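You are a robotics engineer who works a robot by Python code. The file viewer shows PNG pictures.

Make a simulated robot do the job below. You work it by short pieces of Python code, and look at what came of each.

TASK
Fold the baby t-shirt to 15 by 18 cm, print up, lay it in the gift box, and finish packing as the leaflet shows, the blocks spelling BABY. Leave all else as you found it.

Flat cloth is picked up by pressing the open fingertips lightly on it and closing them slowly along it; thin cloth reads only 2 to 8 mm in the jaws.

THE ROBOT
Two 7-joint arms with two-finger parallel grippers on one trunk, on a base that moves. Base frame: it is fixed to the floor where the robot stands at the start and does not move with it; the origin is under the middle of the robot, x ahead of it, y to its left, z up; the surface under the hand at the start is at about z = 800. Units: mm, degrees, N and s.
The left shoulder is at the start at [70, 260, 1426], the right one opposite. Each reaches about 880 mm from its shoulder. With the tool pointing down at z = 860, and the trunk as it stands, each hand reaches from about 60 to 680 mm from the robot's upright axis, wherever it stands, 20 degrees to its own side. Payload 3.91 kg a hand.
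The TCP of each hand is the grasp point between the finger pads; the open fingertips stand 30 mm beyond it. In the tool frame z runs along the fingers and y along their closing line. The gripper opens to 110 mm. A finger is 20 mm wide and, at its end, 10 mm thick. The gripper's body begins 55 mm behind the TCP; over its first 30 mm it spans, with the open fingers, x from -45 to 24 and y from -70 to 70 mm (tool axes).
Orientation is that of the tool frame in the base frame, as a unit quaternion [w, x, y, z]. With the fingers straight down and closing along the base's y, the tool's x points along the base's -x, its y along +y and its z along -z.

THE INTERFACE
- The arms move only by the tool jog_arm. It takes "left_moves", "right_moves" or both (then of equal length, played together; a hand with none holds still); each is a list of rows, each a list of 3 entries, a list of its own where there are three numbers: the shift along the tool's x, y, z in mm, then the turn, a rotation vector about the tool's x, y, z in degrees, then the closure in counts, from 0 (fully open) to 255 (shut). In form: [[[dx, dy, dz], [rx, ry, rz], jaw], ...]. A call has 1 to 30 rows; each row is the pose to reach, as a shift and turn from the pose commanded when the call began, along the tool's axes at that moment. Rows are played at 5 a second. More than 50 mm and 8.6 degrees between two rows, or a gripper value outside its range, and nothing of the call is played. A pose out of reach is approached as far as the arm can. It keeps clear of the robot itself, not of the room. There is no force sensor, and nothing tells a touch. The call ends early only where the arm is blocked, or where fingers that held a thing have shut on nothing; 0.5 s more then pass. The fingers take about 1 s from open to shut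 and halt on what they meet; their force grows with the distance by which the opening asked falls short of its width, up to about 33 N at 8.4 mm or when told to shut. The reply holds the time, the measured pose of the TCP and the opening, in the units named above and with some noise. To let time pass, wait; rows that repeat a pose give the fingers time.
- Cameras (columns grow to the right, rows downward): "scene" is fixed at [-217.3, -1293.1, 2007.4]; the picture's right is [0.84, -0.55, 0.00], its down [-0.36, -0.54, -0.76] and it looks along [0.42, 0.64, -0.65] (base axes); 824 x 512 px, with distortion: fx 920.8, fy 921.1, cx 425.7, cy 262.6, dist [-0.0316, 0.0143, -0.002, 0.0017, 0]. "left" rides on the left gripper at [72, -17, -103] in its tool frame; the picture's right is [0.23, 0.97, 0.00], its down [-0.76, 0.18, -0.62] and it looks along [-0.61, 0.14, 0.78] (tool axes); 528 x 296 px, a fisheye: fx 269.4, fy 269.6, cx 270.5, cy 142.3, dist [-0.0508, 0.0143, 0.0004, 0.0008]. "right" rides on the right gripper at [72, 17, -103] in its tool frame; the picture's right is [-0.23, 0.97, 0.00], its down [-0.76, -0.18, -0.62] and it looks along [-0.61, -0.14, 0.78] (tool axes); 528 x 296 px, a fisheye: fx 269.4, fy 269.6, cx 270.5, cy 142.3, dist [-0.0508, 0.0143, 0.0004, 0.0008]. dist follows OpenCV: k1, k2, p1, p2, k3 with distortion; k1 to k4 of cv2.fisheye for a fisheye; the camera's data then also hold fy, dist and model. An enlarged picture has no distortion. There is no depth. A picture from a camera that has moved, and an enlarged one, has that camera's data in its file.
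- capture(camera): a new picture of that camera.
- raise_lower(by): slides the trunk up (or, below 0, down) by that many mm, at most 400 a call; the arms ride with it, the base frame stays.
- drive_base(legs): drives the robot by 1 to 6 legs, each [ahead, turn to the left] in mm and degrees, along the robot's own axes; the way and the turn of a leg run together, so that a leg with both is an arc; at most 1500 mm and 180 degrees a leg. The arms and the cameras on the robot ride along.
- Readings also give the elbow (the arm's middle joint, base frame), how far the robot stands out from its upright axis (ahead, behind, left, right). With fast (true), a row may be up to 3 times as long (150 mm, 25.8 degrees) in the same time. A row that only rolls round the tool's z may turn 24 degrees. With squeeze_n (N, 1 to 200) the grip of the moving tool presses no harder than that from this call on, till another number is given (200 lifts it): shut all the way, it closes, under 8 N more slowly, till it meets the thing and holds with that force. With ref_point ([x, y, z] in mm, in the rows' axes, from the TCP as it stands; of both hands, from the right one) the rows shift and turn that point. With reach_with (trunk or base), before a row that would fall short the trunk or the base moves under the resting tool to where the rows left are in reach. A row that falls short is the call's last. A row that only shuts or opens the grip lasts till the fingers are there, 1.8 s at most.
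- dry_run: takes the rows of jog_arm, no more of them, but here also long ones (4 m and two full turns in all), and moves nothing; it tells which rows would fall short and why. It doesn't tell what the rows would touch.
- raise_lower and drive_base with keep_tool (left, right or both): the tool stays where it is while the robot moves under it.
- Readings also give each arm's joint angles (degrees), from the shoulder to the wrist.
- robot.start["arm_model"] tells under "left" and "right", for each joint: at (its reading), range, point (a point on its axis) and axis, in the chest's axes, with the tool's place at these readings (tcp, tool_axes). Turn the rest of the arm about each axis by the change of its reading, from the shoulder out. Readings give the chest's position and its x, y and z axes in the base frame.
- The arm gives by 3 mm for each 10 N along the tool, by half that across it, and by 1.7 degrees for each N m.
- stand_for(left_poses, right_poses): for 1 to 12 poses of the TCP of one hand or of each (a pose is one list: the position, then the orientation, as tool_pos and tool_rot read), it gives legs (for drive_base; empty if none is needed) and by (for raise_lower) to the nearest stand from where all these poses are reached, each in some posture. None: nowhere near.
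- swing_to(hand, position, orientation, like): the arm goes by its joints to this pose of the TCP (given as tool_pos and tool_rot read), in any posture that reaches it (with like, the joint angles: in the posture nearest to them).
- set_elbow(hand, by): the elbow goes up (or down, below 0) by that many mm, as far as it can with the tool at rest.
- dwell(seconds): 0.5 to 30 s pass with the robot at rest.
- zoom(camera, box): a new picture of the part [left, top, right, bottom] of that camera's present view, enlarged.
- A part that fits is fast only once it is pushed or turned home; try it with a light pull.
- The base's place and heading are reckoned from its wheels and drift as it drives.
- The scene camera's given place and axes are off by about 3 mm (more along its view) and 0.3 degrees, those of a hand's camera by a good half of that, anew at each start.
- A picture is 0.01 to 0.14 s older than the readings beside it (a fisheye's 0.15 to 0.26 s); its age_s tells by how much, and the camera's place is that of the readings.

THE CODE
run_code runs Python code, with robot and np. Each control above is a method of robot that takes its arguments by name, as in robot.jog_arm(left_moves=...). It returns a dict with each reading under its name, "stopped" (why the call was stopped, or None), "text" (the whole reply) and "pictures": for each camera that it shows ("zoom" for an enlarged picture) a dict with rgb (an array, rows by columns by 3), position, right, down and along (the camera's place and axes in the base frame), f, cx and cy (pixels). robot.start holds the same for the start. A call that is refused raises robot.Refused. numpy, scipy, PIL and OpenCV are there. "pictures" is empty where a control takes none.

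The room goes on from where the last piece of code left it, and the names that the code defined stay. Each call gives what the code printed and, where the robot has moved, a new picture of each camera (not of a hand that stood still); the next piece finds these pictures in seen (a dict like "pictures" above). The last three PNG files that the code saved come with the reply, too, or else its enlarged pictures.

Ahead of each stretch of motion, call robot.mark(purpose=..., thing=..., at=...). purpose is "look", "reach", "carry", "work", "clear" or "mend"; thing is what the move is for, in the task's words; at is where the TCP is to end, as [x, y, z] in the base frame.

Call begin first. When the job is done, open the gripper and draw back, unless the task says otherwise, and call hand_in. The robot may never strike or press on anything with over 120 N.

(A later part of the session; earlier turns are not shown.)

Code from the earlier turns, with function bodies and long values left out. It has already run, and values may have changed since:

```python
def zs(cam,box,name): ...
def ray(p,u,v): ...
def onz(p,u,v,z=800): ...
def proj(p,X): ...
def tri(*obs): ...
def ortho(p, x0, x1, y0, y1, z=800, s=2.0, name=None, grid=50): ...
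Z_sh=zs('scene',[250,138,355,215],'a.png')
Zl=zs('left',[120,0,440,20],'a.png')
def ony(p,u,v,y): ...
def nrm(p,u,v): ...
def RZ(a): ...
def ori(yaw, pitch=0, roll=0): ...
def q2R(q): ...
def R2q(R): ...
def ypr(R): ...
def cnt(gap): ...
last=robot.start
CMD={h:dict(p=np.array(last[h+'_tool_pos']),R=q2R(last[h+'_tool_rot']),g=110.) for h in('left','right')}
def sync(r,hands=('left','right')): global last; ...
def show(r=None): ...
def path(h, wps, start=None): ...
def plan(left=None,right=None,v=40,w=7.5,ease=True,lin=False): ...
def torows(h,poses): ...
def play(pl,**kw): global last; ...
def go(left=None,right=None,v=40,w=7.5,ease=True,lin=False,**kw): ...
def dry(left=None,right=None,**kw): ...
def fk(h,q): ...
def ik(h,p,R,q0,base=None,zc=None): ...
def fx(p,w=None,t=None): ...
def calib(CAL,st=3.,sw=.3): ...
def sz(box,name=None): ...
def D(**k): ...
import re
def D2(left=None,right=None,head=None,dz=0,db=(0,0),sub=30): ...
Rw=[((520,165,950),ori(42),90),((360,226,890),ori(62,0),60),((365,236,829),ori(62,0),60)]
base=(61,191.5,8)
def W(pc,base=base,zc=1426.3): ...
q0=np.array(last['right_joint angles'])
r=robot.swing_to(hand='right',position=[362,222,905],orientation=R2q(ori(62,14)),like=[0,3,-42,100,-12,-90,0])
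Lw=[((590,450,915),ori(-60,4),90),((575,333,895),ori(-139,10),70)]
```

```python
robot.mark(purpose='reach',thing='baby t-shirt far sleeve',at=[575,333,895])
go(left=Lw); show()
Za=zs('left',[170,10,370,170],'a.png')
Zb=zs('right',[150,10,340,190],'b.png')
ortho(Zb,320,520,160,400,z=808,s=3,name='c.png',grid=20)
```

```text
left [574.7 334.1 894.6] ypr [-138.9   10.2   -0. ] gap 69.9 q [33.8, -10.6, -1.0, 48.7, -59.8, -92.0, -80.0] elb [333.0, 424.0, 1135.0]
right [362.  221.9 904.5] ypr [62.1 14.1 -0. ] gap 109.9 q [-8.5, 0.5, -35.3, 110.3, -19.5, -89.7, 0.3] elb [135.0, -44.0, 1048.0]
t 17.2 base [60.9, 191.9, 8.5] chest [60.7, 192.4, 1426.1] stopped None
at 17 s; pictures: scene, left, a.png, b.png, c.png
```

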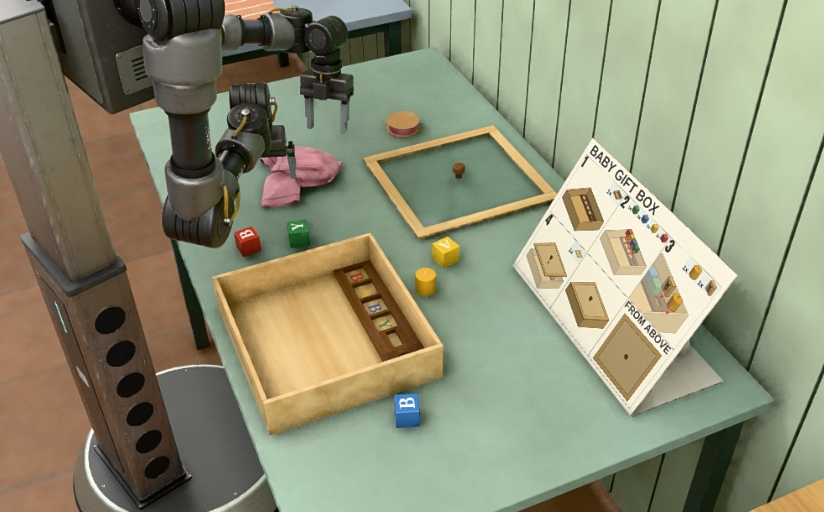

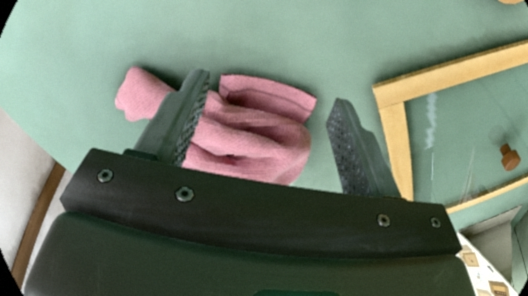

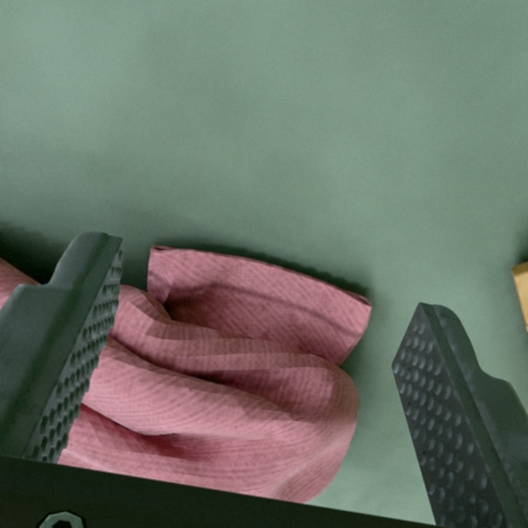

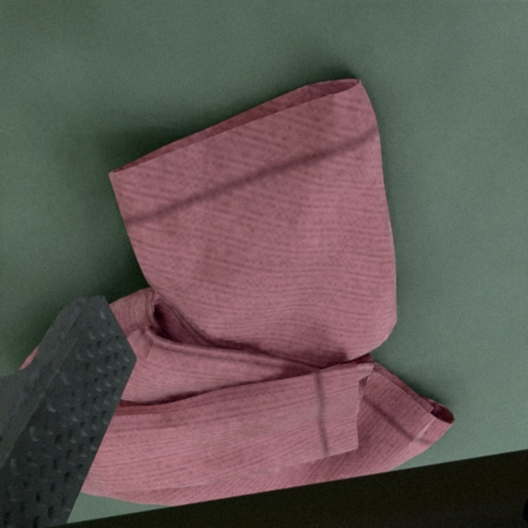

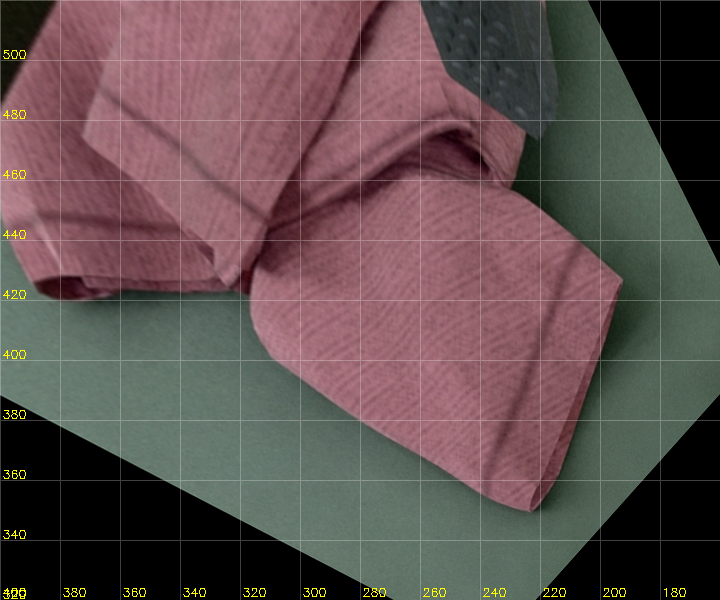

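```python
Za2=zs('left',[205,55,325,150],'a.png')
ortho(Za2,480,600,240,370,z=808,s=6,name='b.png',grid=20)
print(tri((Za,371,305),(Zl,240,334)),tri((Zb,110,172),(fx(Z_sh),388,412)),tri((Zb,360,81),(fx(Z_sh),147,455)))
```

```text
(array([574.2, 276.1, 811. ]), [0.1, 0.1]) (array([420.8, 190.6, 815.8]), [0.1, 0.1]) (array([349.5, 223.7, 807.3]), [0.1, 0.1])
at 17 s; pictures: a.png, b.png
```

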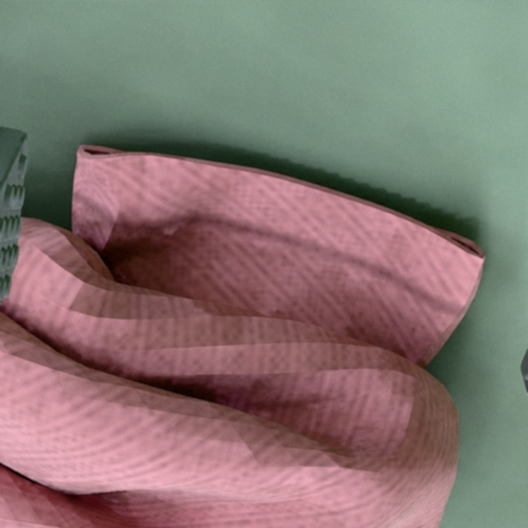

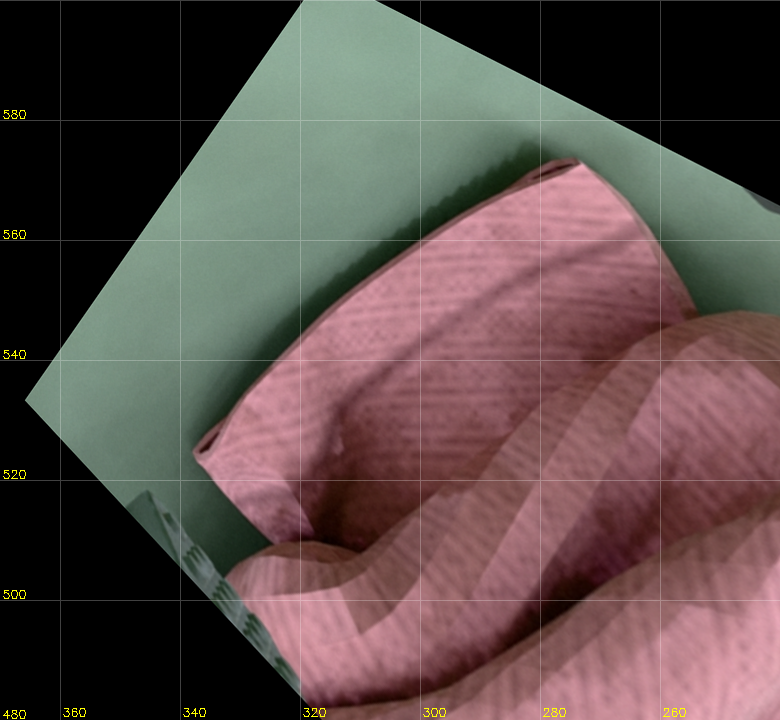

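```python
def tip(p,R,g=None): return (np.array(p,float)-30*R[:,2],R,g)
RL=ori(-143,8);RR=ori(63,2)
Lw=[tip((560,283,835),RL,52),tip((556,279.5,803),RL,52)]
Rw=[tip((366,224,835),ori(63,5),52),tip((368.7,228.8,802),RR,52)]
D2(left=Lw,right=Rw)
```

```text
head None dz 0 5 rows; every row is in reach []
at 17 s; pictures: scene
```

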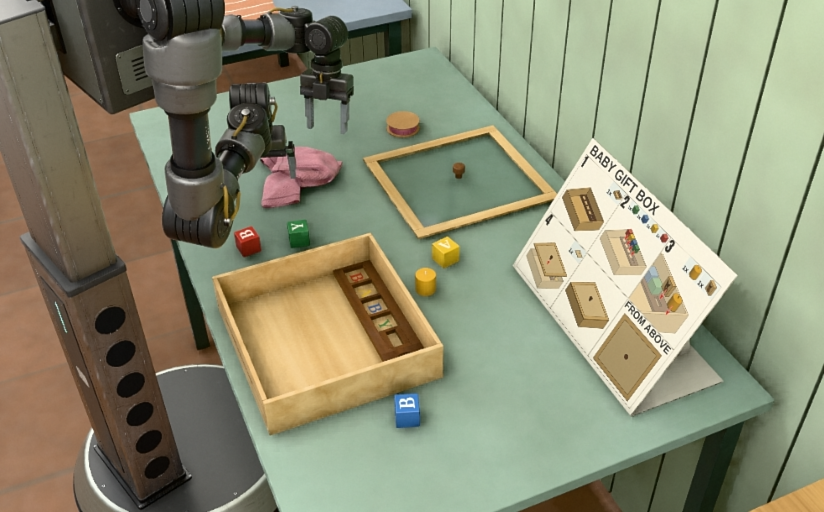

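```python
robot.mark(purpose='reach',thing='baby t-shirt sleeves',at=[368,229,832])
go(left=Lw,right=Rw,v=14); show(); print(CMD['left']['p'],CMD['right']['p'])
Za=zs('left',[190,40,340,170],'a.png')
Zb=zs('right',[190,40,340,170],'b.png')
sz([240,125,370,225],'c.png');
```

```text
left [559.5 282.6 833.5] ypr [-143.1    8.1   -0. ] gap 52.0 q [35.1, -10.5, -22.7, 36.7, -43.6, -73.4, -85.3] elb [338.0, 415.0, 1140.0]
right [368.5 228.4 833.7] ypr [62.9  2.1 -0.5] gap 52.7 q [0.4, 0.1, -43.0, 91.0, -17.1, -89.0, 5.5] elb [190.0, -31.0, 1048.0]
t 19.2 base [60.9, 191.9, 8.5] chest [60.3, 192.3, 1426.3] stopped None
[559.3 282.  832.7] [368.2 227.9 832. ]
at 19 s; pictures: scene, right, left, a.png, b.png, c.png
```

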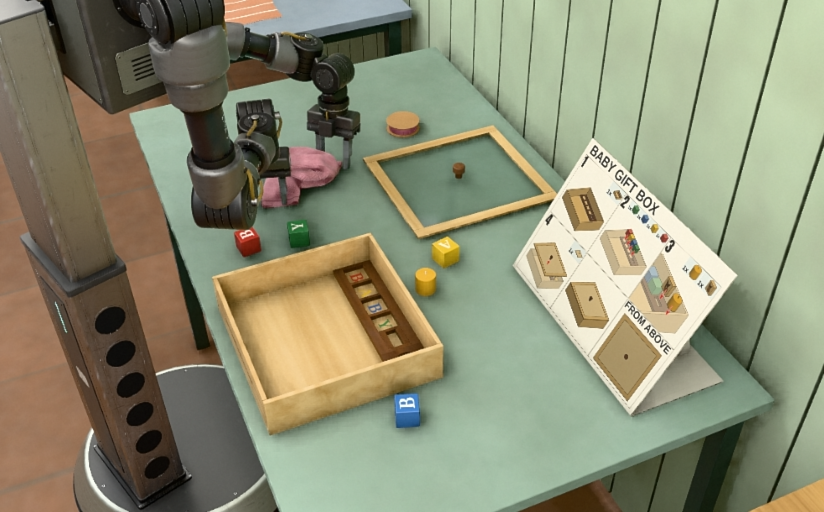

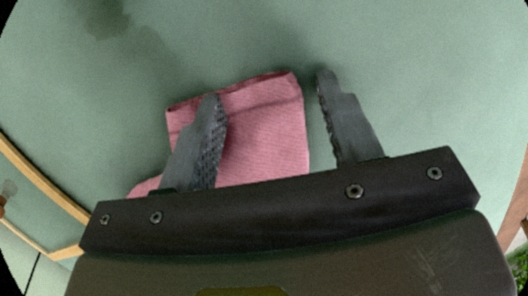

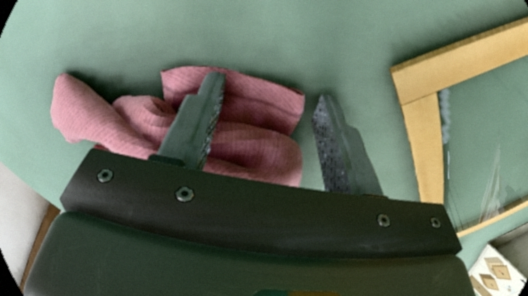

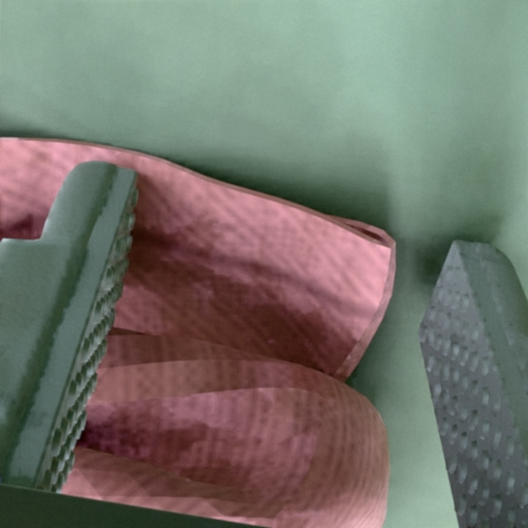

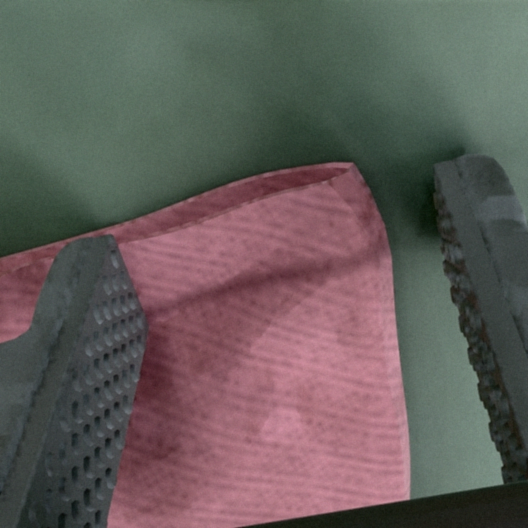

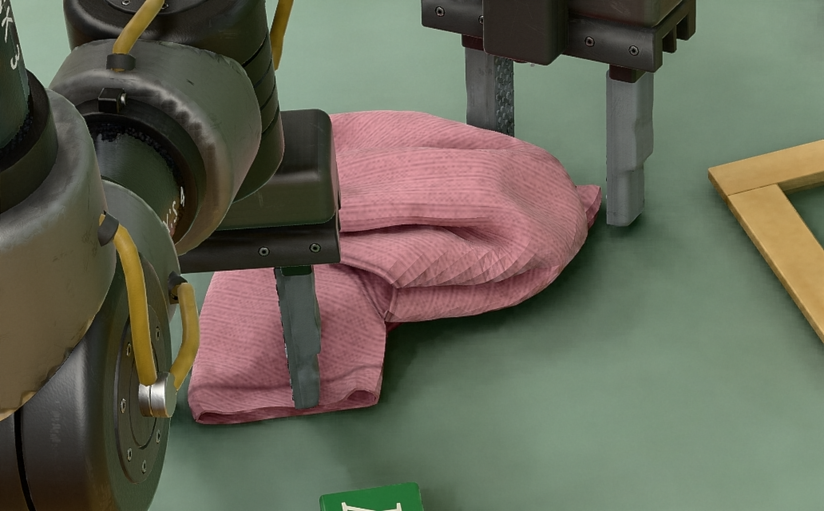

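```python
def pinch(hands,step=8,dz=0):
    pl={}
    g0=max(CMD[h]['g'] for h in hands); n=max(1,int(np.ceil((g0-13)/step)))
    for h in hands:
        c=CMD[h]; gs=list(np.linspace(c['g'],13,n+1)[1:])+[0,0]
        pl[h]=[(c['p']+[0,0,dz*min(1,(i+1)/n)],c['R'],g) for i,g in enumerate(gs)]
    return play(pl)
robot.mark(purpose='reach',thing='baby t-shirt sleeves',at=[368,229,832])
pinch(['left','right']); show()
Za=zs('left',[190,40,340,170],'a.png')
Zb=zs('right',[190,40,340,170],'b.png')
```

```text
left [559.4 282.7 833.6] ypr [-142.9    7.9   -0.1] gap 4.8 q [34.9, -10.4, -23.0, 37.3, -43.7, -73.7, -84.9] elb [337.0, 415.0, 1139.0]
right [368.5 228.3 832.7] ypr [62.9  2.  -0.3] gap 4.6 q [0.3, -0.1, -42.7, 90.8, -17.2, -89.0, 5.3] elb [190.0, -30.0, 1048.0]
t 26.7 base [60.9, 191.9, 8.5] chest [60.8, 192.4, 1426.1] stopped None
at 27 s; pictures: scene, right, left, a.png, b.png
```

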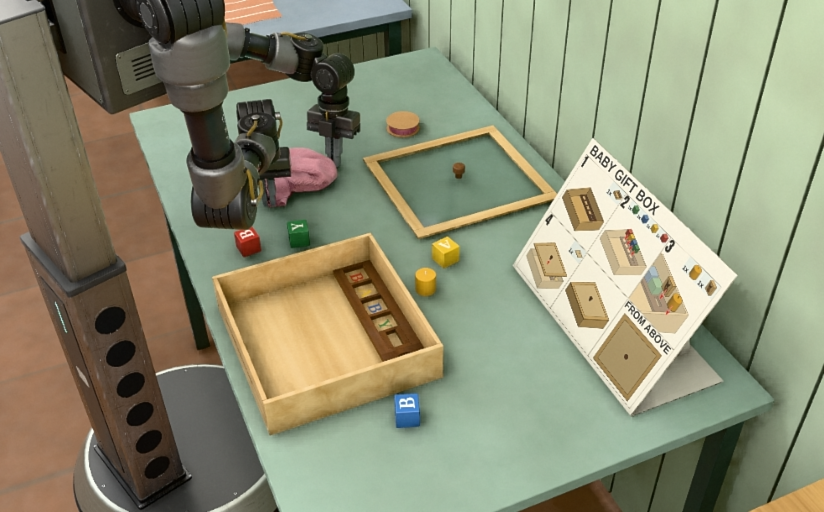

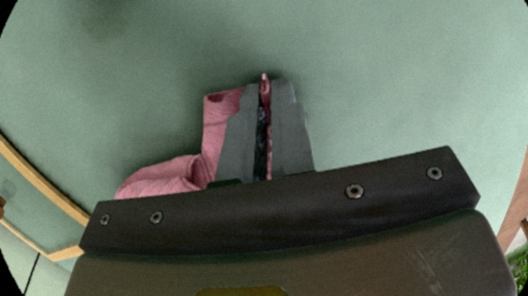

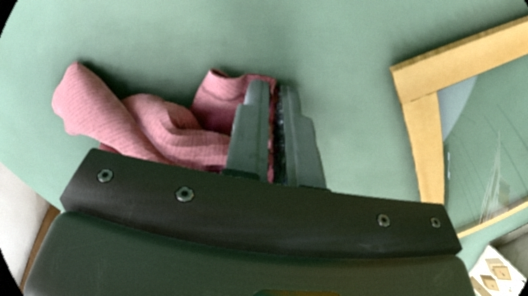

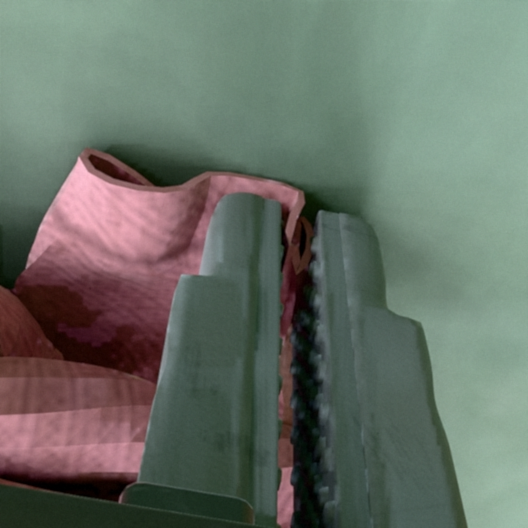

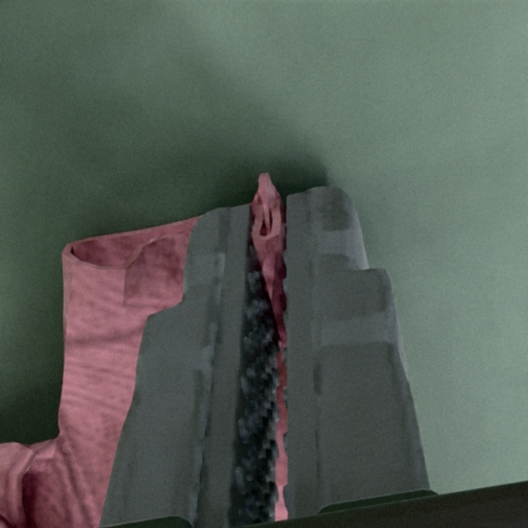

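```python
L1=[tip((553,295,850),ori(-138,8,3),0),tip((535,375,940),ori(-110,5,22),0),tip((520,420,1030),ori(-92,5,42),0)]
R1=[tip((378,222,850),ori(65,3,-3),0),tip((460,165,940),ori(78,5,-22),0),tip((520,140,1030),ori(88,5,-42),0)]
L2=[tip((545,480,1150),ori(-84,10,62),0)];R2=[tip((580,110,1150),ori(96,10,-62),0)]
D2(left=L1+L2,right=R1+R2)
```

```text
head None dz 0 15 rows; every row is in reach []
at 27 s; pictures: scene
```

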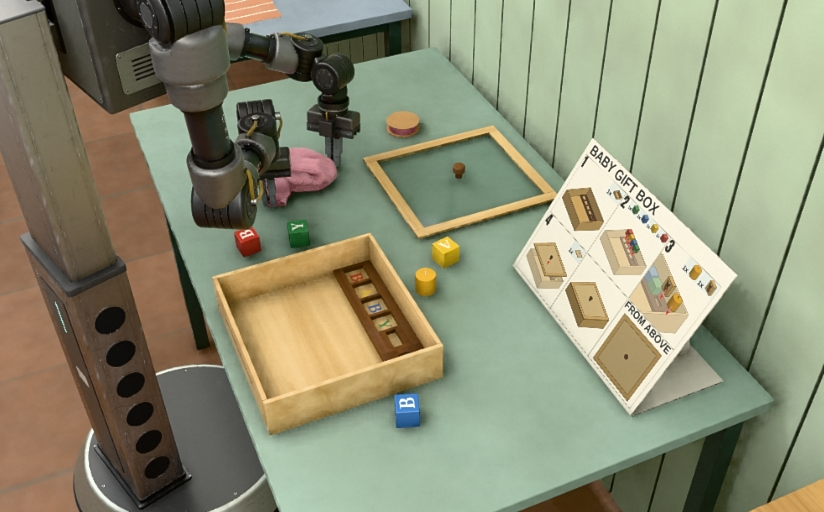

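```python
robot.mark(purpose='work',thing='baby t-shirt (lift and spread)',at=[545,450,1160])
L2=[tip((535,450,1140),ori(-84,10,60),0)];R2=[tip((560,140,1140),ori(96,10,-60),0)]
go(left=L1+L2,right=R1+R2,v=26,w=5.5); show()
sz([200,0,480,230],'c.png');
```

```text
left [ 501.8  436.7 1094.5] ypr [-88.2   7.2  50.1] gap 4.6 q [62.2, 35.4, -87.0, 133.4, -84.4, -75.7, 85.4] elb [351.0, 694.0, 1274.0]
right [ 524.   135.3 1117.5] ypr [ 93.2   8.6 -54.1] gap 4.6 q [37.4, 29.7, -69.2, 135.0, -29.1, -102.4, 20.4] elb [406.0, -183.1, 1159.0]
t 32.5 base [60.8, 191.9, 8.5] chest [61.4, 192.3, 1424.8] stopped None
at 33 s; pictures: scene, right, left, c.png
```

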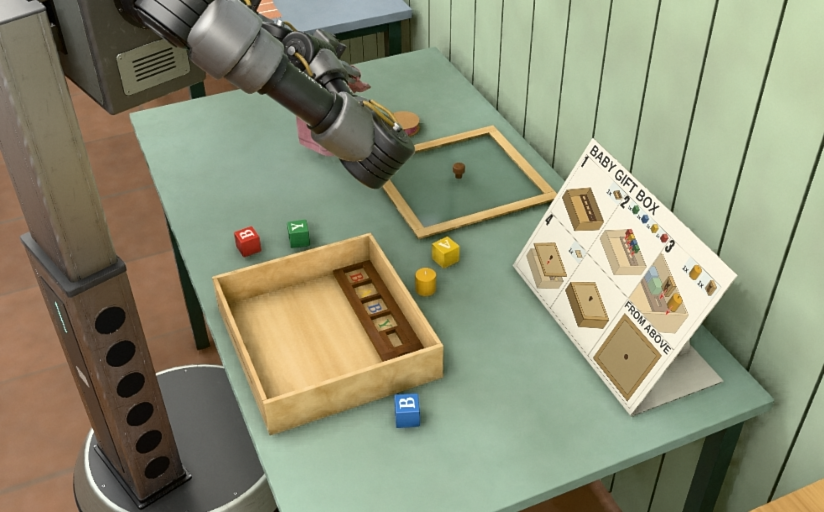

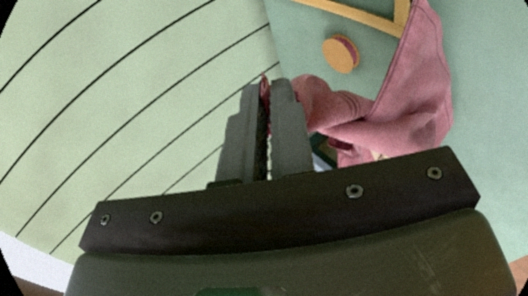

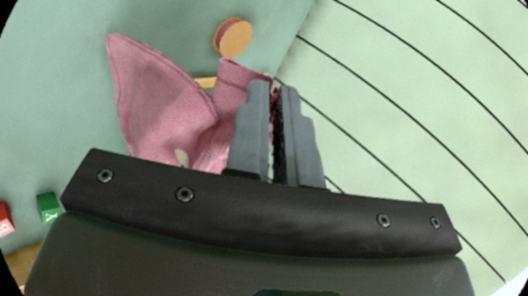

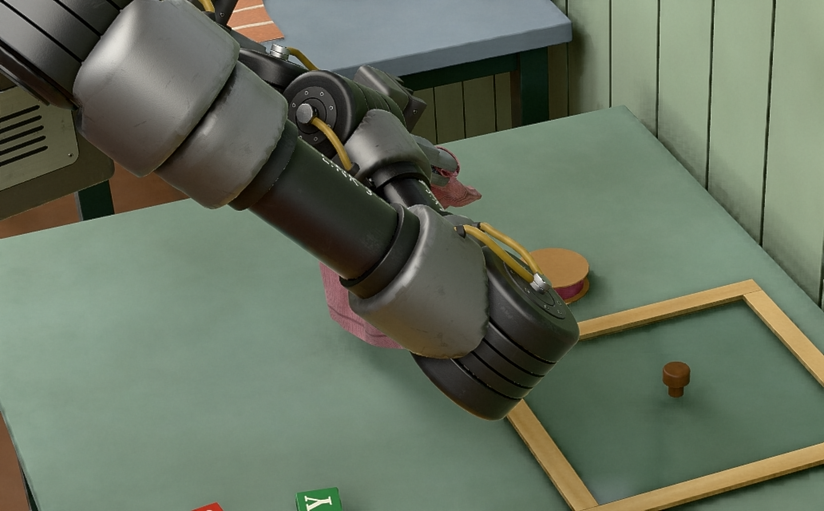

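```python
print(last['text'])
sync(last)
Za=zs('left',[70,0,300,180],'a.png')
Zb=zs('right',[270,0,490,180],'b.png')
```

```text
time_s: 32.5
left_tool_pos: [501.8, 436.7, 1094.5]
left_tool_rot: [0.335, 0.61, 0.668, 0.264]
left_finger_gap: 4.6
left_joint angles: [62.2, 35.4, -87.0, 133.4, -84.4, -75.7, 85.4]
left_elbow: [351.0, 694.0, 1274.0]
left hand out of reach, approached as far as the arm can: row 17 (row 17: joint 5 at its end (1 is at the shoulder); short by 24.0 mm and 5.0 degrees)
right_tool_pos: [524.0, 135.3, 1117.5]
right_tool_rot: [0.375, -0.622, 0.635, -0.263]
right_finger_gap: 4.6
right_joint angles: [37.4, 29.7, -69.2, 135.0, -29.1, -102.4, 20.4]
right_elbow: [406.0, -183.1, 1159.0]
left joints allow a turn about the tool's z of: [320.0, -200.0]
right joints allow a turn about the tool's z of: [150.0, -10.0]
trunk travel left (down, up): [-936.0, 4.0]
robot x, y, heading: [60.8, 191.9, 8.5]
stands out: [500.0, 280.0, 520.0, 500.0]
chest position: [61.4, 192.3, 1424.8]
chest axes: [[0.9894, 0.1455, -0.0003], [-0.1455, 0.9894, 0.0002], [0.0004, -0.0002, 1.0]]
at 34 s; pictures: a.png, b.png
```

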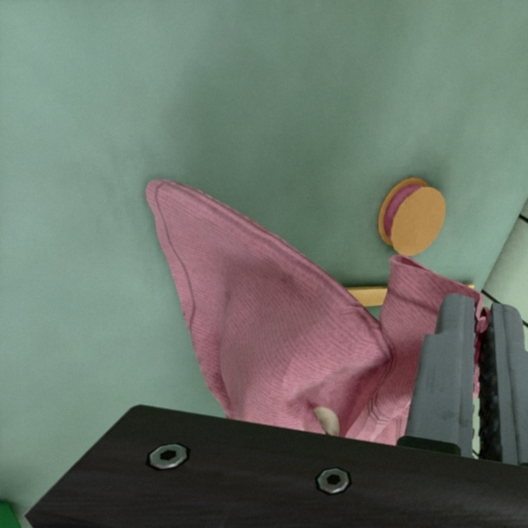

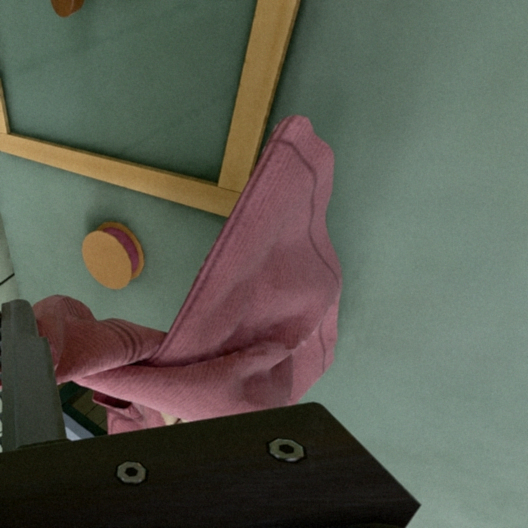

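```python
def play(pl,**kw):
    global last
    n=len(next(iter(pl.values())))
    k=int(np.ceil(n/30)); m=int(np.ceil(n/k))
    for i in range(0,n,m):
        a={h+'_moves':torows(h,p[i:i+m]) for h,p in pl.items()}
        r=robot.jog_arm(**a,**kw); last=r
        for h,p in pl.items():
            e=p[i:i+m][-1]; CMD[h]=dict(p=e[0],R=e[1],g=e[2])
        if r['stopped'] or 'out of reach' in r['text']:
            print('SHORT/STOPPED',r['stopped'],[l for l in r['text'].split('\n') if 'reach' in l]); sync(r,tuple(pl)); raise RuntimeError('short')
    return r
def DD(left=None,right=None,**kw):
    pl=plan(left,right,**kw); n=len(next(iter(pl.values())))
    idx=np.unique(np.linspace(0,n-1,min(n,30)).round().astype(int))
    r=robot.dry_run(**{h+'_moves':torows(h,[p[i] for i in idx]) for h,p in pl.items()})
    t=re.sub(r'row (\d+)(, \d+)*, (\d+)',r'rows \1..\3',r['text']).replace('with reach_with the robot looks for a place from which the rows are in reach','')
    ok='every row' in t
    if not ok: print(n,'rows;',t[:600],[[pl[h][idx[int(k)-1]][0].round() for h in pl] for k in re.findall(r'\(row (\d+)',t)])
    return ok
def GO(left=None,right=None,v=40,w=7.5,lin=False,**kw):
    if not DD(left,right,v=v,w=w,lin=lin): raise RuntimeError('dry run fails')
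    return go(left,right,v=v,w=w,lin=lin,**kw)
def tipof(h): return CMD[h]['p']+30*CMD[h]['R'][:,2]
print(tipof('left'),tipof('right'))
for pit,rol,dy in((40,45,0),(45,35,0),(35,45,15),(50,40,10)):
    for h,p,sg in(('left',(545,465,1150),1),('right',(570,125,1150),-1)):
        R=ori(4-sg*(90+dy),pit,rol*sg); P=tip(p,R)[0]
        q,e,pts=ik(h,P,R,np.array(last[h+'_joint angles'])); print(pit,rol,dy,h,R[:,2].round(2).tolist(),q,round(e,1),pts[3])
```

```text
[ 524.9  435.  1075.4] [ 548.1  139.3 1100.1]
40 45 0 left [0.74, -0.4, -0.54] [ 47.7  61.2 -63.6 131.7 -29.6 -35.9  45.1] 0.0 [ 204.8  798.2 1296. ]
40 45 0 right [0.67, 0.5, -0.54] [ 56.4  49.2 -76.2 139.4 -35.8 -62.8  63.1] 0.0 [ 433.9 -285.2 1281.6]
45 35 0 left [0.61, -0.54, -0.58] [ 53.3  62.5 -65.1 125.7 -35.  -18.4  50.9] 0.0 [ 209.5  803.6 1316. ]
45 35 0 right [0.53, 0.62, -0.58] [ 53.2  52.8 -66.7 135.8 -41.2 -43.2  65.8] 0.0 [ 416.7 -305.2 1284.2]
35 45 15 left [0.62, -0.53, -0.58] [ 53.6  62.6 -65.7 126.  -34.6 -19.   35.8] 0.0 [ 209.8  803.8 1316.9]
35 45 15 right [0.54, 0.61, -0.58] [ 53.1  52.6 -66.5 136.  -41.6 -43.9  50.9] 0.0 [ 417.1 -304.2 1283.2]
50 40 10 left [0.58, -0.65, -0.49] [ 50.   64.4 -65.5 121.1 -26.9  -6.3  41.9] 0.0 [ 194.   807.6 1313.1]
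50 40 10 right [0.48, 0.72, -0.49] [ 42.8  56.3 -60.1 132.4 -28.9 -31.6  48.3] 0.0 [ 379.9 -326.5 1264.8]
at 34 s; pictures: none, as the robot has not moved
```

```python
robot.mark(purpose='work',thing='baby t-shirt (lift and spread)',at=[520,480,1165])
GO(left=[tip((530,465,1150),ori(-86,45,35),0)],right=[tip((555,120,1150),ori(94,45,-35),0)],v=20,w=5); show()
Za=zs('left',[100,0,400,200],'a.png')
Zb=zs('right',[170,0,470,200],'b.png')
sz([200,0,480,230],'c.png');
```

```text
left [ 511.2  481.4 1167.3] ypr [-86.2  45.1  35.3] gap 4.6 q [38.9, 60.5, -46.2, 128.5, -43.5, -19.9, 49.8] elb [190.0, 796.0, 1280.0]
right [ 538.9  101.1 1167.4] ypr [ 94.4  45.3 -35. ] gap 4.6 q [15.8, 8.6, -27.9, 139.5, 84.2, -111.5, -110.1] elb [301.0, -78.0, 1072.0]
t 36.9 base [60.9, 191.9, 8.5] chest [61.0, 192.7, 1426.6] stopped None
at 38 s; pictures: scene, right, left, a.png, b.png, c.png
```

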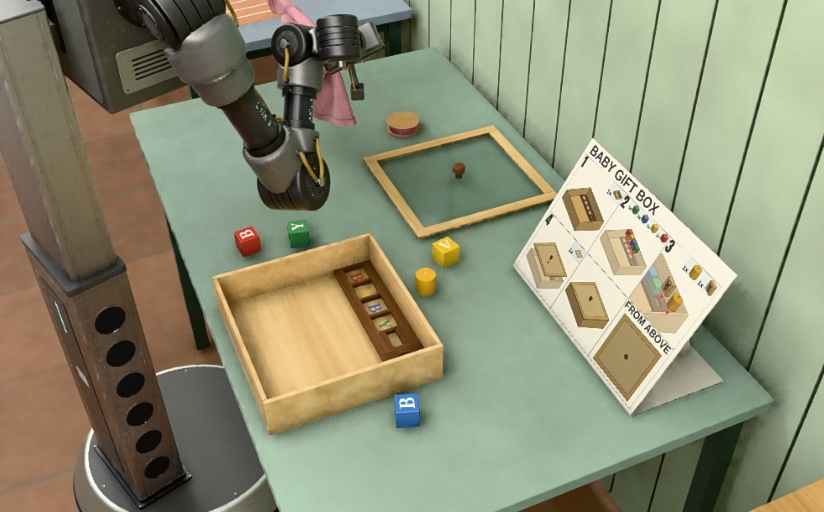

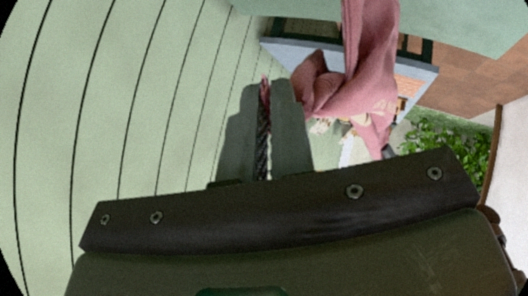

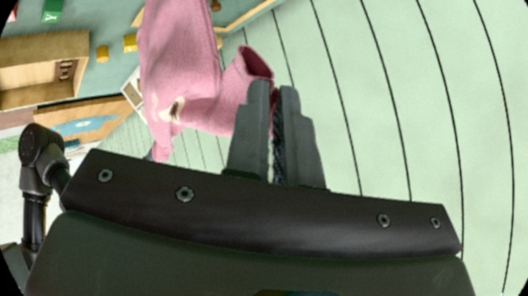

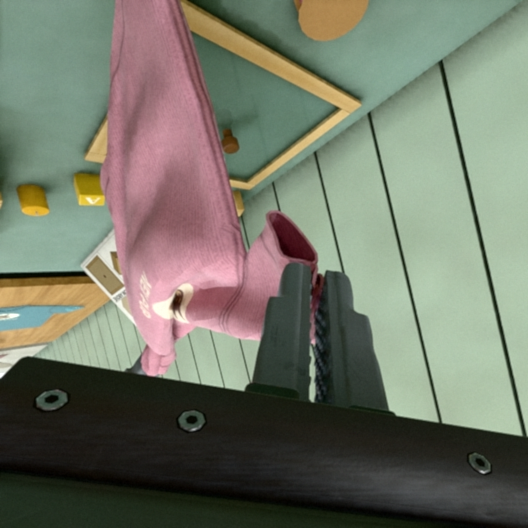

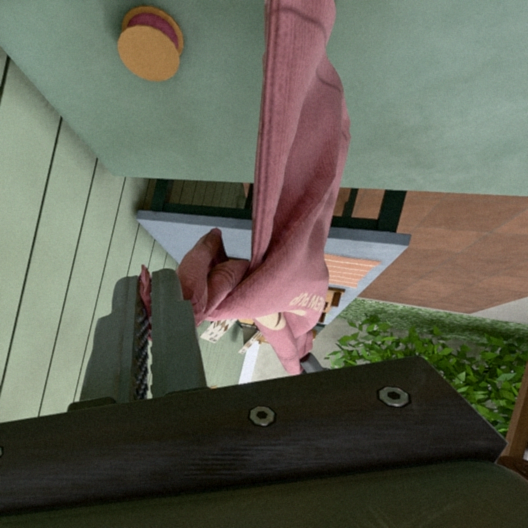

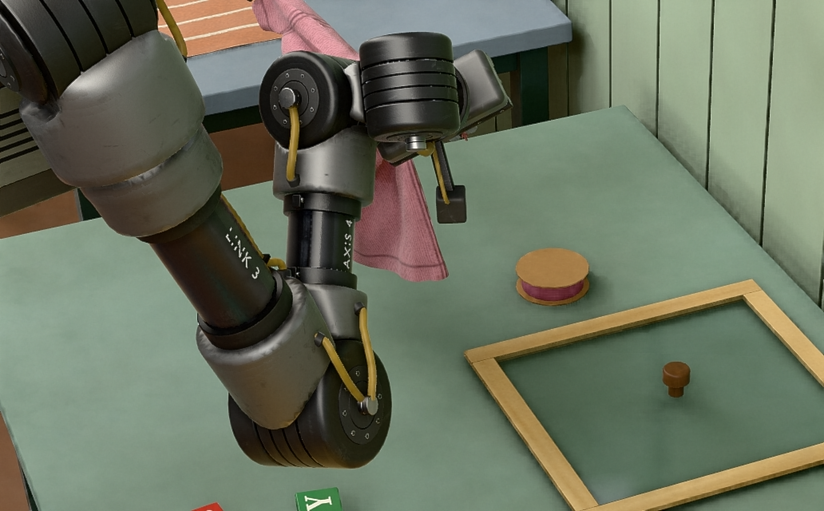

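```python
Zs=sz([200,0,480,230])
Za=zs('left',[130,30,290,180],'a.png')
Zb=zs('right',[265,30,415,180],'b.png')
Zb2=zs('right',[220,0,500,5],'c.png')
def onx(p,u,v,x):
    o,d=ray(p,u,v); return o+d*(x-o[0])/d[0]
print([onx(Zs,449,279,x) for x in(520,550,580)])
```

```text
[array([ 520. ,   92.6, 1021.5]), array([550. , 148.9, 981.5]), array([580. , 205.2, 941.4])]
at 38 s; pictures: a.png, b.png, c.png
```

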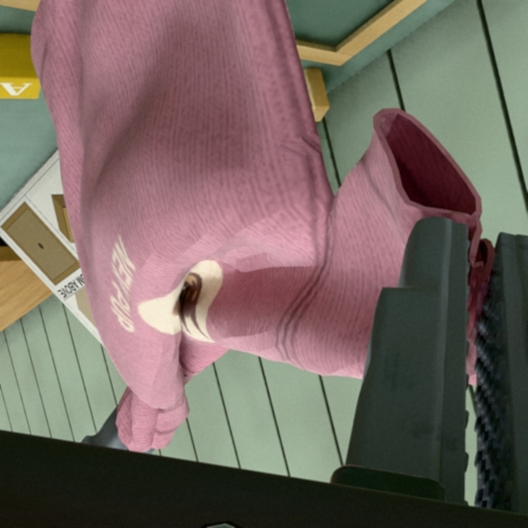

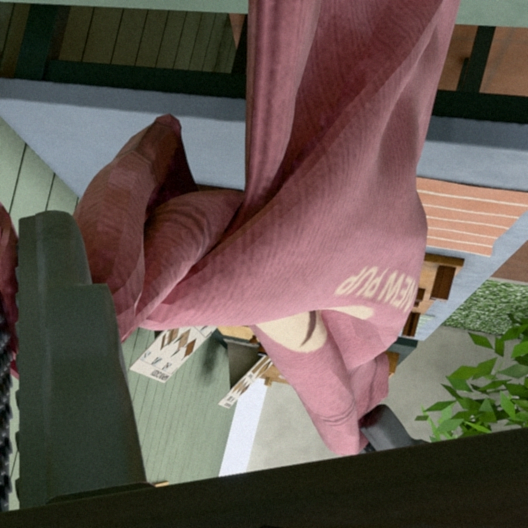

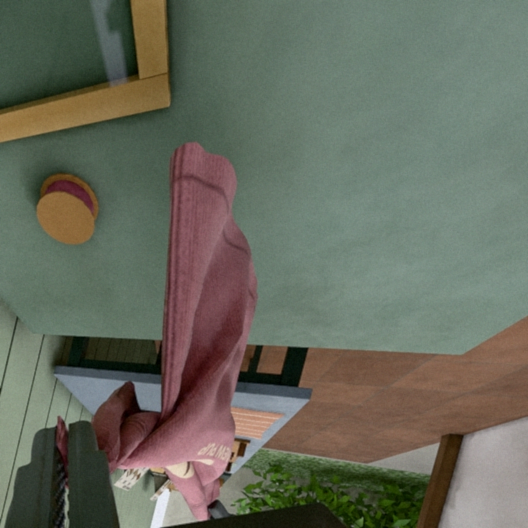

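```python
print('hem right',tri((Zb2,180,146),(Zs,449,279)))
Za2=zs('left',[40,0,320,5],'a.png')
Zs2=sz([250,0,400,130],'b.png')
Zs3=sz([180,0,400,4],'c.png')
print('P of PUP',tri((Za,130,325),(Zb,342,292)))
print(Za['position'],Zb['position'])
```

```text
hem right (array([551. , 152.3, 979.4]), [0.7, 0.7])
P of PUP (array([ 520. ,  258.8, 1119.5]), [0.6, 0.6])
[ 430.3  580.9 1168.1] [ 474.3   -6.7 1169.3]
at 38 s; pictures: a.png, b.png, c.png
```

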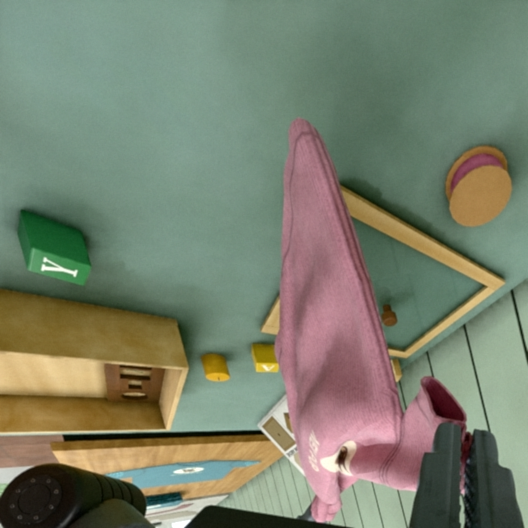

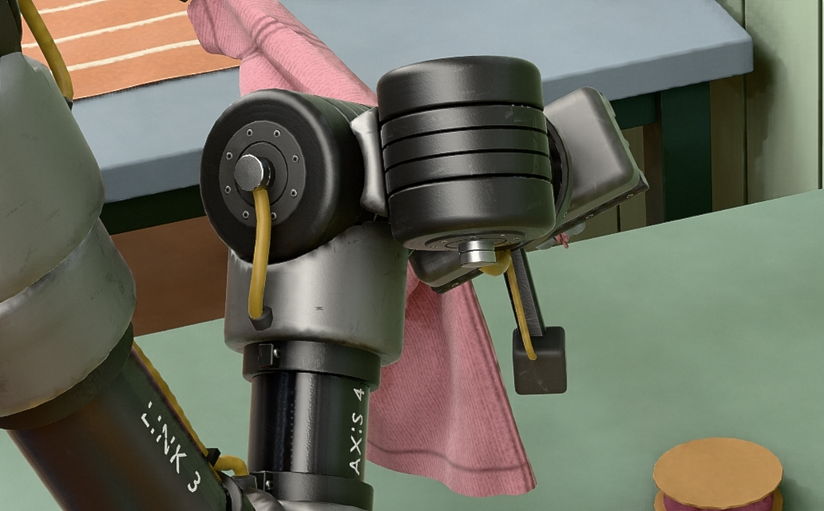

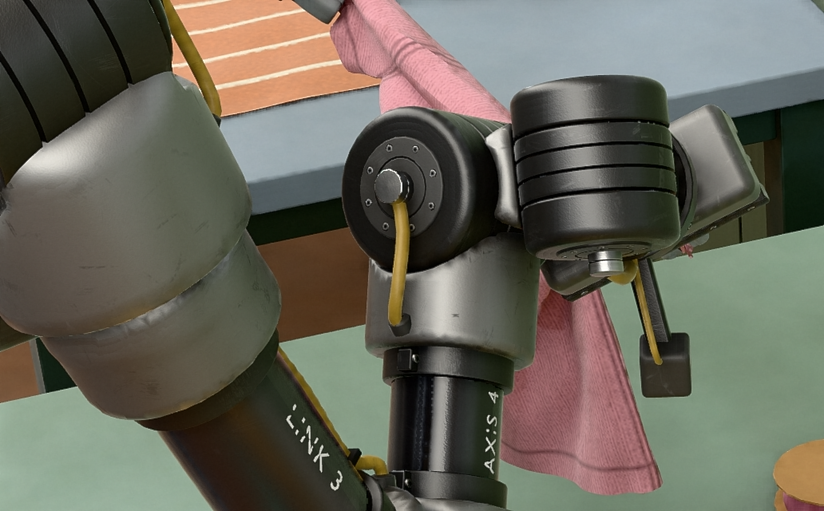

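```python
print('hem left',[onx(Za2,301,121,x) for x in(515,535,555)])
print('left armpit',[onx(Za,332,197,x) for x in(520,535,550)],'right armpit',[onx(Zb,245,205,x) for x in(545,555,565)])
def pair(c,ax,half,z,pit,rol,g=0,dy=0):
    # c centre, ax heading of the shirt's long axis
    n=np.array([-np.sin(np.radians(ax)),np.cos(np.radians(ax)),0]);c=np.array([c[0],c[1],z],float)
    return tip(c+n*half,ori(ax-90-dy,pit,rol),g),tip(c-n*half,ori(ax+90+dy,pit,-rol),g)
seq=[pair((575,385),0,172,1080,35,35),pair((570,385),-4,172,1010,28,30),pair((490,392),-4,172,945,22,25),pair((400,398),-4,172,865,18,20),pair((335,403),-4,172,815,15,15)]
Lw=[s[0] for s in seq];Rw=[s[1] for s in seq]
for hd in (20,25,28): D2(left=Lw,right=Rw,head=hd)
```

```text
hem left [array([515. , 414.3, 951.3]), array([535. , 374.9, 900.1]), array([555. , 335.6, 848.9])]
left armpit [array([ 520. ,  435.4, 1123.9]), array([ 535. ,  411.1, 1116.5]), array([ 550. ,  386.8, 1109.2])] right armpit [array([ 545. ,  216.6, 1106.8]), array([ 555. ,  248.2, 1097.9]), array([ 565. ,  279.8, 1089.1])]
head 20 dz 0 14 rows; every row is in reach []
head 25 dz 0 15 rows; every row is in reach []
head 28 dz 0 16 rows; every row is in reach []
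at 38 s; pictures: scene
```

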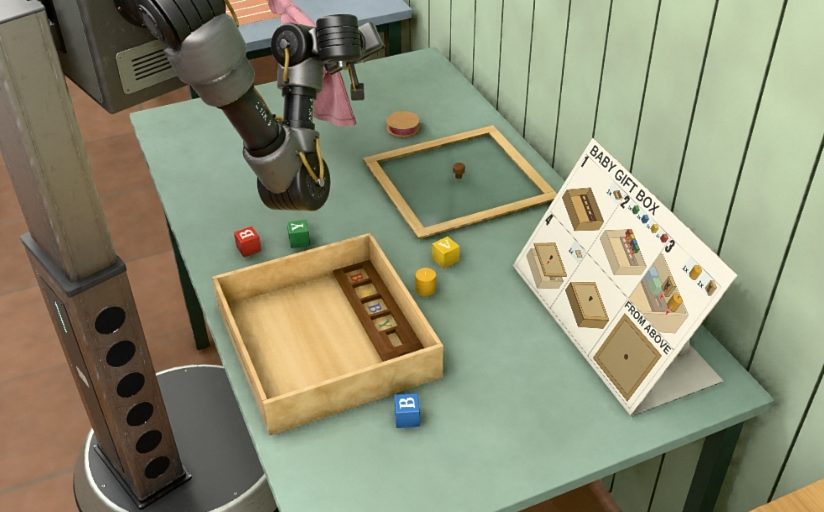

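```python
robot.mark(purpose='work',thing='baby t-shirt (lay it flat, print down)',at=[320,575,845])
r=robot.drive_base(legs=[[0,15]]); sync(r)
Lw=[tip((560,565,1100),ori(-88,36,35),0),tip((560,563,1040),ori(-88,30,30),0),tip((480,566,965),ori(-86,22,25),0),tip((385,570,875),ori(-84,18,20),0),tip((310,572,815),ori(-82,14,14),0)]
Rw=[tip((570,226,1040),ori(92,32,-32),0),tip((568,225,980),ori(92,26,-28),0),tip((500,228,915),ori(94,20,-22),0),tip((425,231,850),ori(96,16,-18),0),tip((365,233,815),ori(98,14,-14),0)]
GO(left=Lw,right=Rw,v=28,w=5); show()
Zs=sz([200,60,420,230],'c.png')
```

```text
21 rows; right hand would fall short: rows 7..21 (row 7: the arm would meet the robot's body; short by 7.0 mm and 1.0 degrees; another posture of the arm reaches the last pose; ) [[array([ 544.,  577., 1096.]), array([ 555.,  212., 1034.])]]
Traceback (most recent call last):
  File "code34", line 6, in <module>
    GO(left=Lw,right=Rw,v=28,w=5); show()
    ~~^^^^^^^^^^^^^^^^^^^^^^^^^^^
  File "code29", line 23, in GO
    if not DD(left,right,v=v,w=w,lin=lin): raise RuntimeError('dry run fails')
                                           ^^^^^^^^^^^^^^^^^^^^^^^^^^^^^^^^^^^
RuntimeError: dry run fails
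at 40 s; pictures: scene, right, left
```

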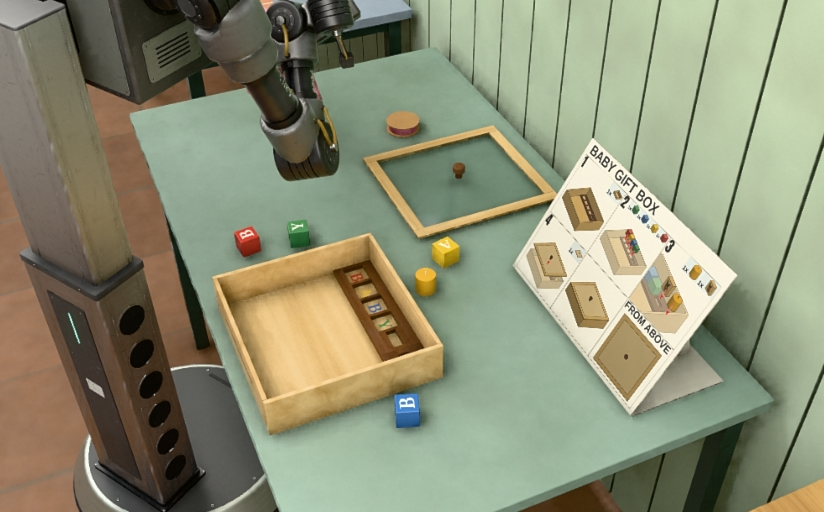

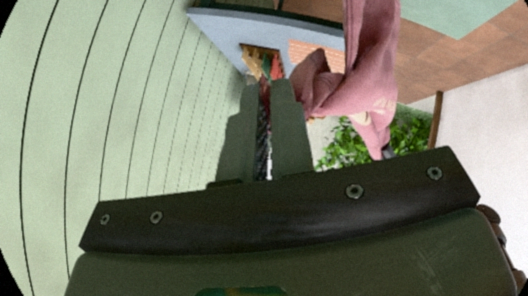

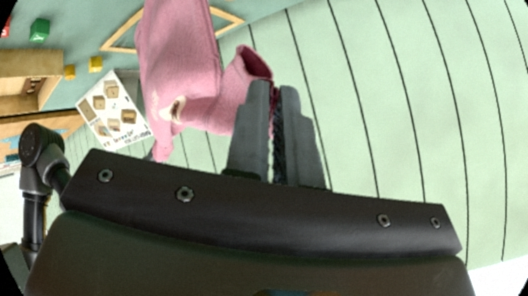

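```python
robot.mark(purpose='work',thing='baby t-shirt (lay it flat, print down)',at=[320,575,845])
r=robot.set_elbow(hand='right',by=130); last=r; show()
print(DD(left=Lw,right=Rw,v=28,w=5))
```

```text
left [ 419.9  588.7 1167.1] ypr [-71.1  45.   35.3] gap 4.6 q [38.8, 60.6, -46.2, 128.6, -43.4, -20.0, 49.7] elb [28.0, 809.0, 1280.0]
right [ 545.9  229.2 1167.4] ypr [109.4  45.2 -34.9] gap 4.4 q [15.7, 8.6, -28.0, 139.6, 84.0, -111.3, -109.7] elb [363.0, -6.0, 1072.0]
t 40.1 base [59.4, 192.6, 23.5] chest [61.1, 192.7, 1426.6] stopped None
21 rows; right hand would fall short: rows 7..21 (row 7: the arm would meet the robot's body; short by 7.0 mm and 1.0 degrees; another posture of the arm reaches the last pose; ) [[array([ 544.,  577., 1096.]), array([ 555.,  212., 1034.])]]
False
at 40 s; pictures: scene
```

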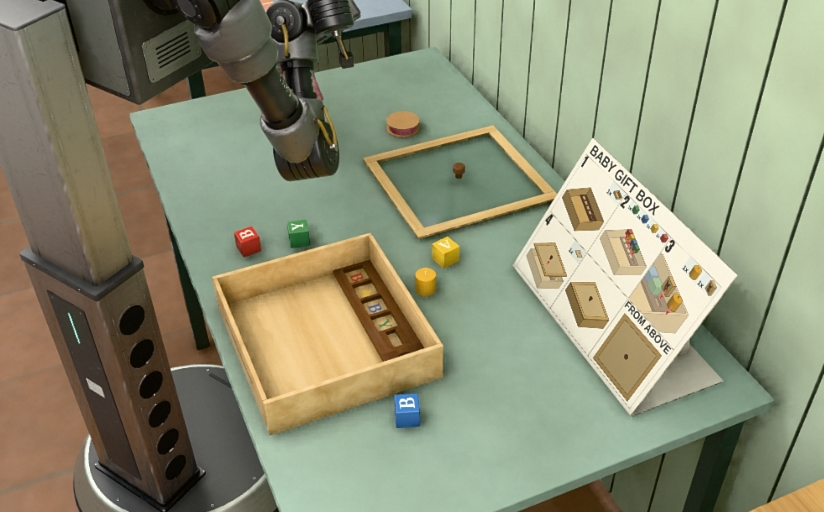

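```python
print([l for l in last['text'].split('\n') if 'elbow' in l or 'allow' in l])
def mk(a,b,c,d):
    return [tip((570,226,1040),ori(92,a,-b),0),tip((568,225,980),ori(92,c,-d),0),tip((500,228,915),ori(94,10,-25),0),tip((425,231,850),ori(96,10,-18),0),tip((365,233,815),ori(98,10,-14),0)]
for a in((15,50,10,38),(20,55,12,42),(10,45,8,32),(25,50,15,40),(5,55,5,40)):
    print(a,DD(left=Lw,right=mk(*a),v=28,w=5))
```

```text
['left_elbow: [28.0, 809.0, 1280.0]', 'right_elbow: [363.0, -6.0, 1072.0]']
(15, 50, 10, 38) True
25 rows; right hand would fall short: row 6 (row 6: the arm can't take that pose from this posture; short by 11.0 mm and 4.0 degrees; another posture of the arm reaches the last pose; ) [[array([ 522.,  582., 1145.]), array([ 546.,  221., 1101.])]]
(20, 55, 12, 42) False
(10, 45, 8, 32) True
23 rows; right hand would fall short: rows 6..15 (row 6: the arm would meet the robot's body; short by 8.0 mm and 3.0 degrees; another posture of the arm reaches the last pose; ) [[array([ 533.,  581., 1137.]), array([ 547.,  218., 1085.])]]
(25, 50, 15, 40) False
(5, 55, 5, 40) True
at 41 s; pictures: scene
```

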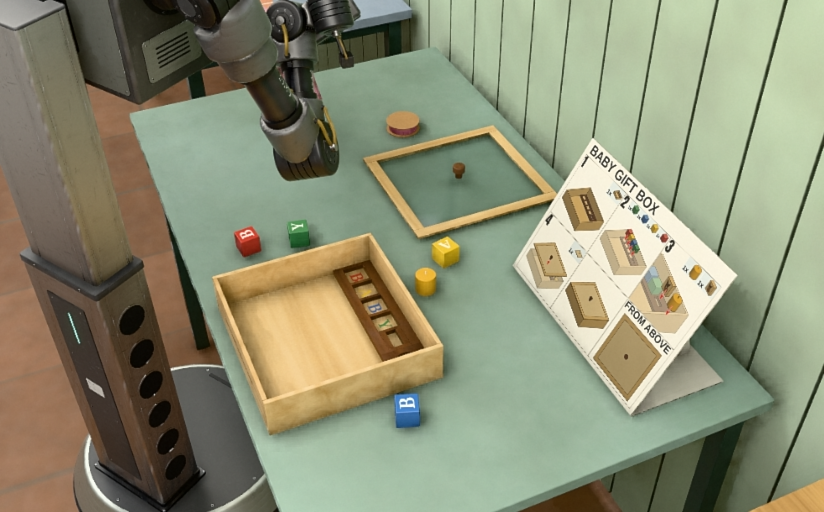

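```python
robot.mark(purpose='work',thing='baby t-shirt (lay it flat, print down)',at=[305,578,845])
GO(left=Lw,right=mk(10,45,8,32),v=28,w=5); show()
Zs=sz([200,60,420,230],'c.png')
```

```text
left [302.2 577.6 842.9] ypr [-82.   13.9  14. ] gap 4.6 q [27.2, 47.6, -71.5, 98.7, -39.0, -30.7, 6.1] elb [42.0, 751.0, 1186.0]
right [359.8 226.7 843.6] ypr [ 98.   10.  -14.1] gap 4.4 q [5.7, 24.3, -67.2, 107.3, -4.8, -75.7, 1.5] elb [324.0, -119.0, 1074.0]
t 46.5 base [59.4, 192.6, 23.5] chest [61.0, 192.7, 1427.1] stopped None
at 47 s; pictures: scene, right, left, c.png
```

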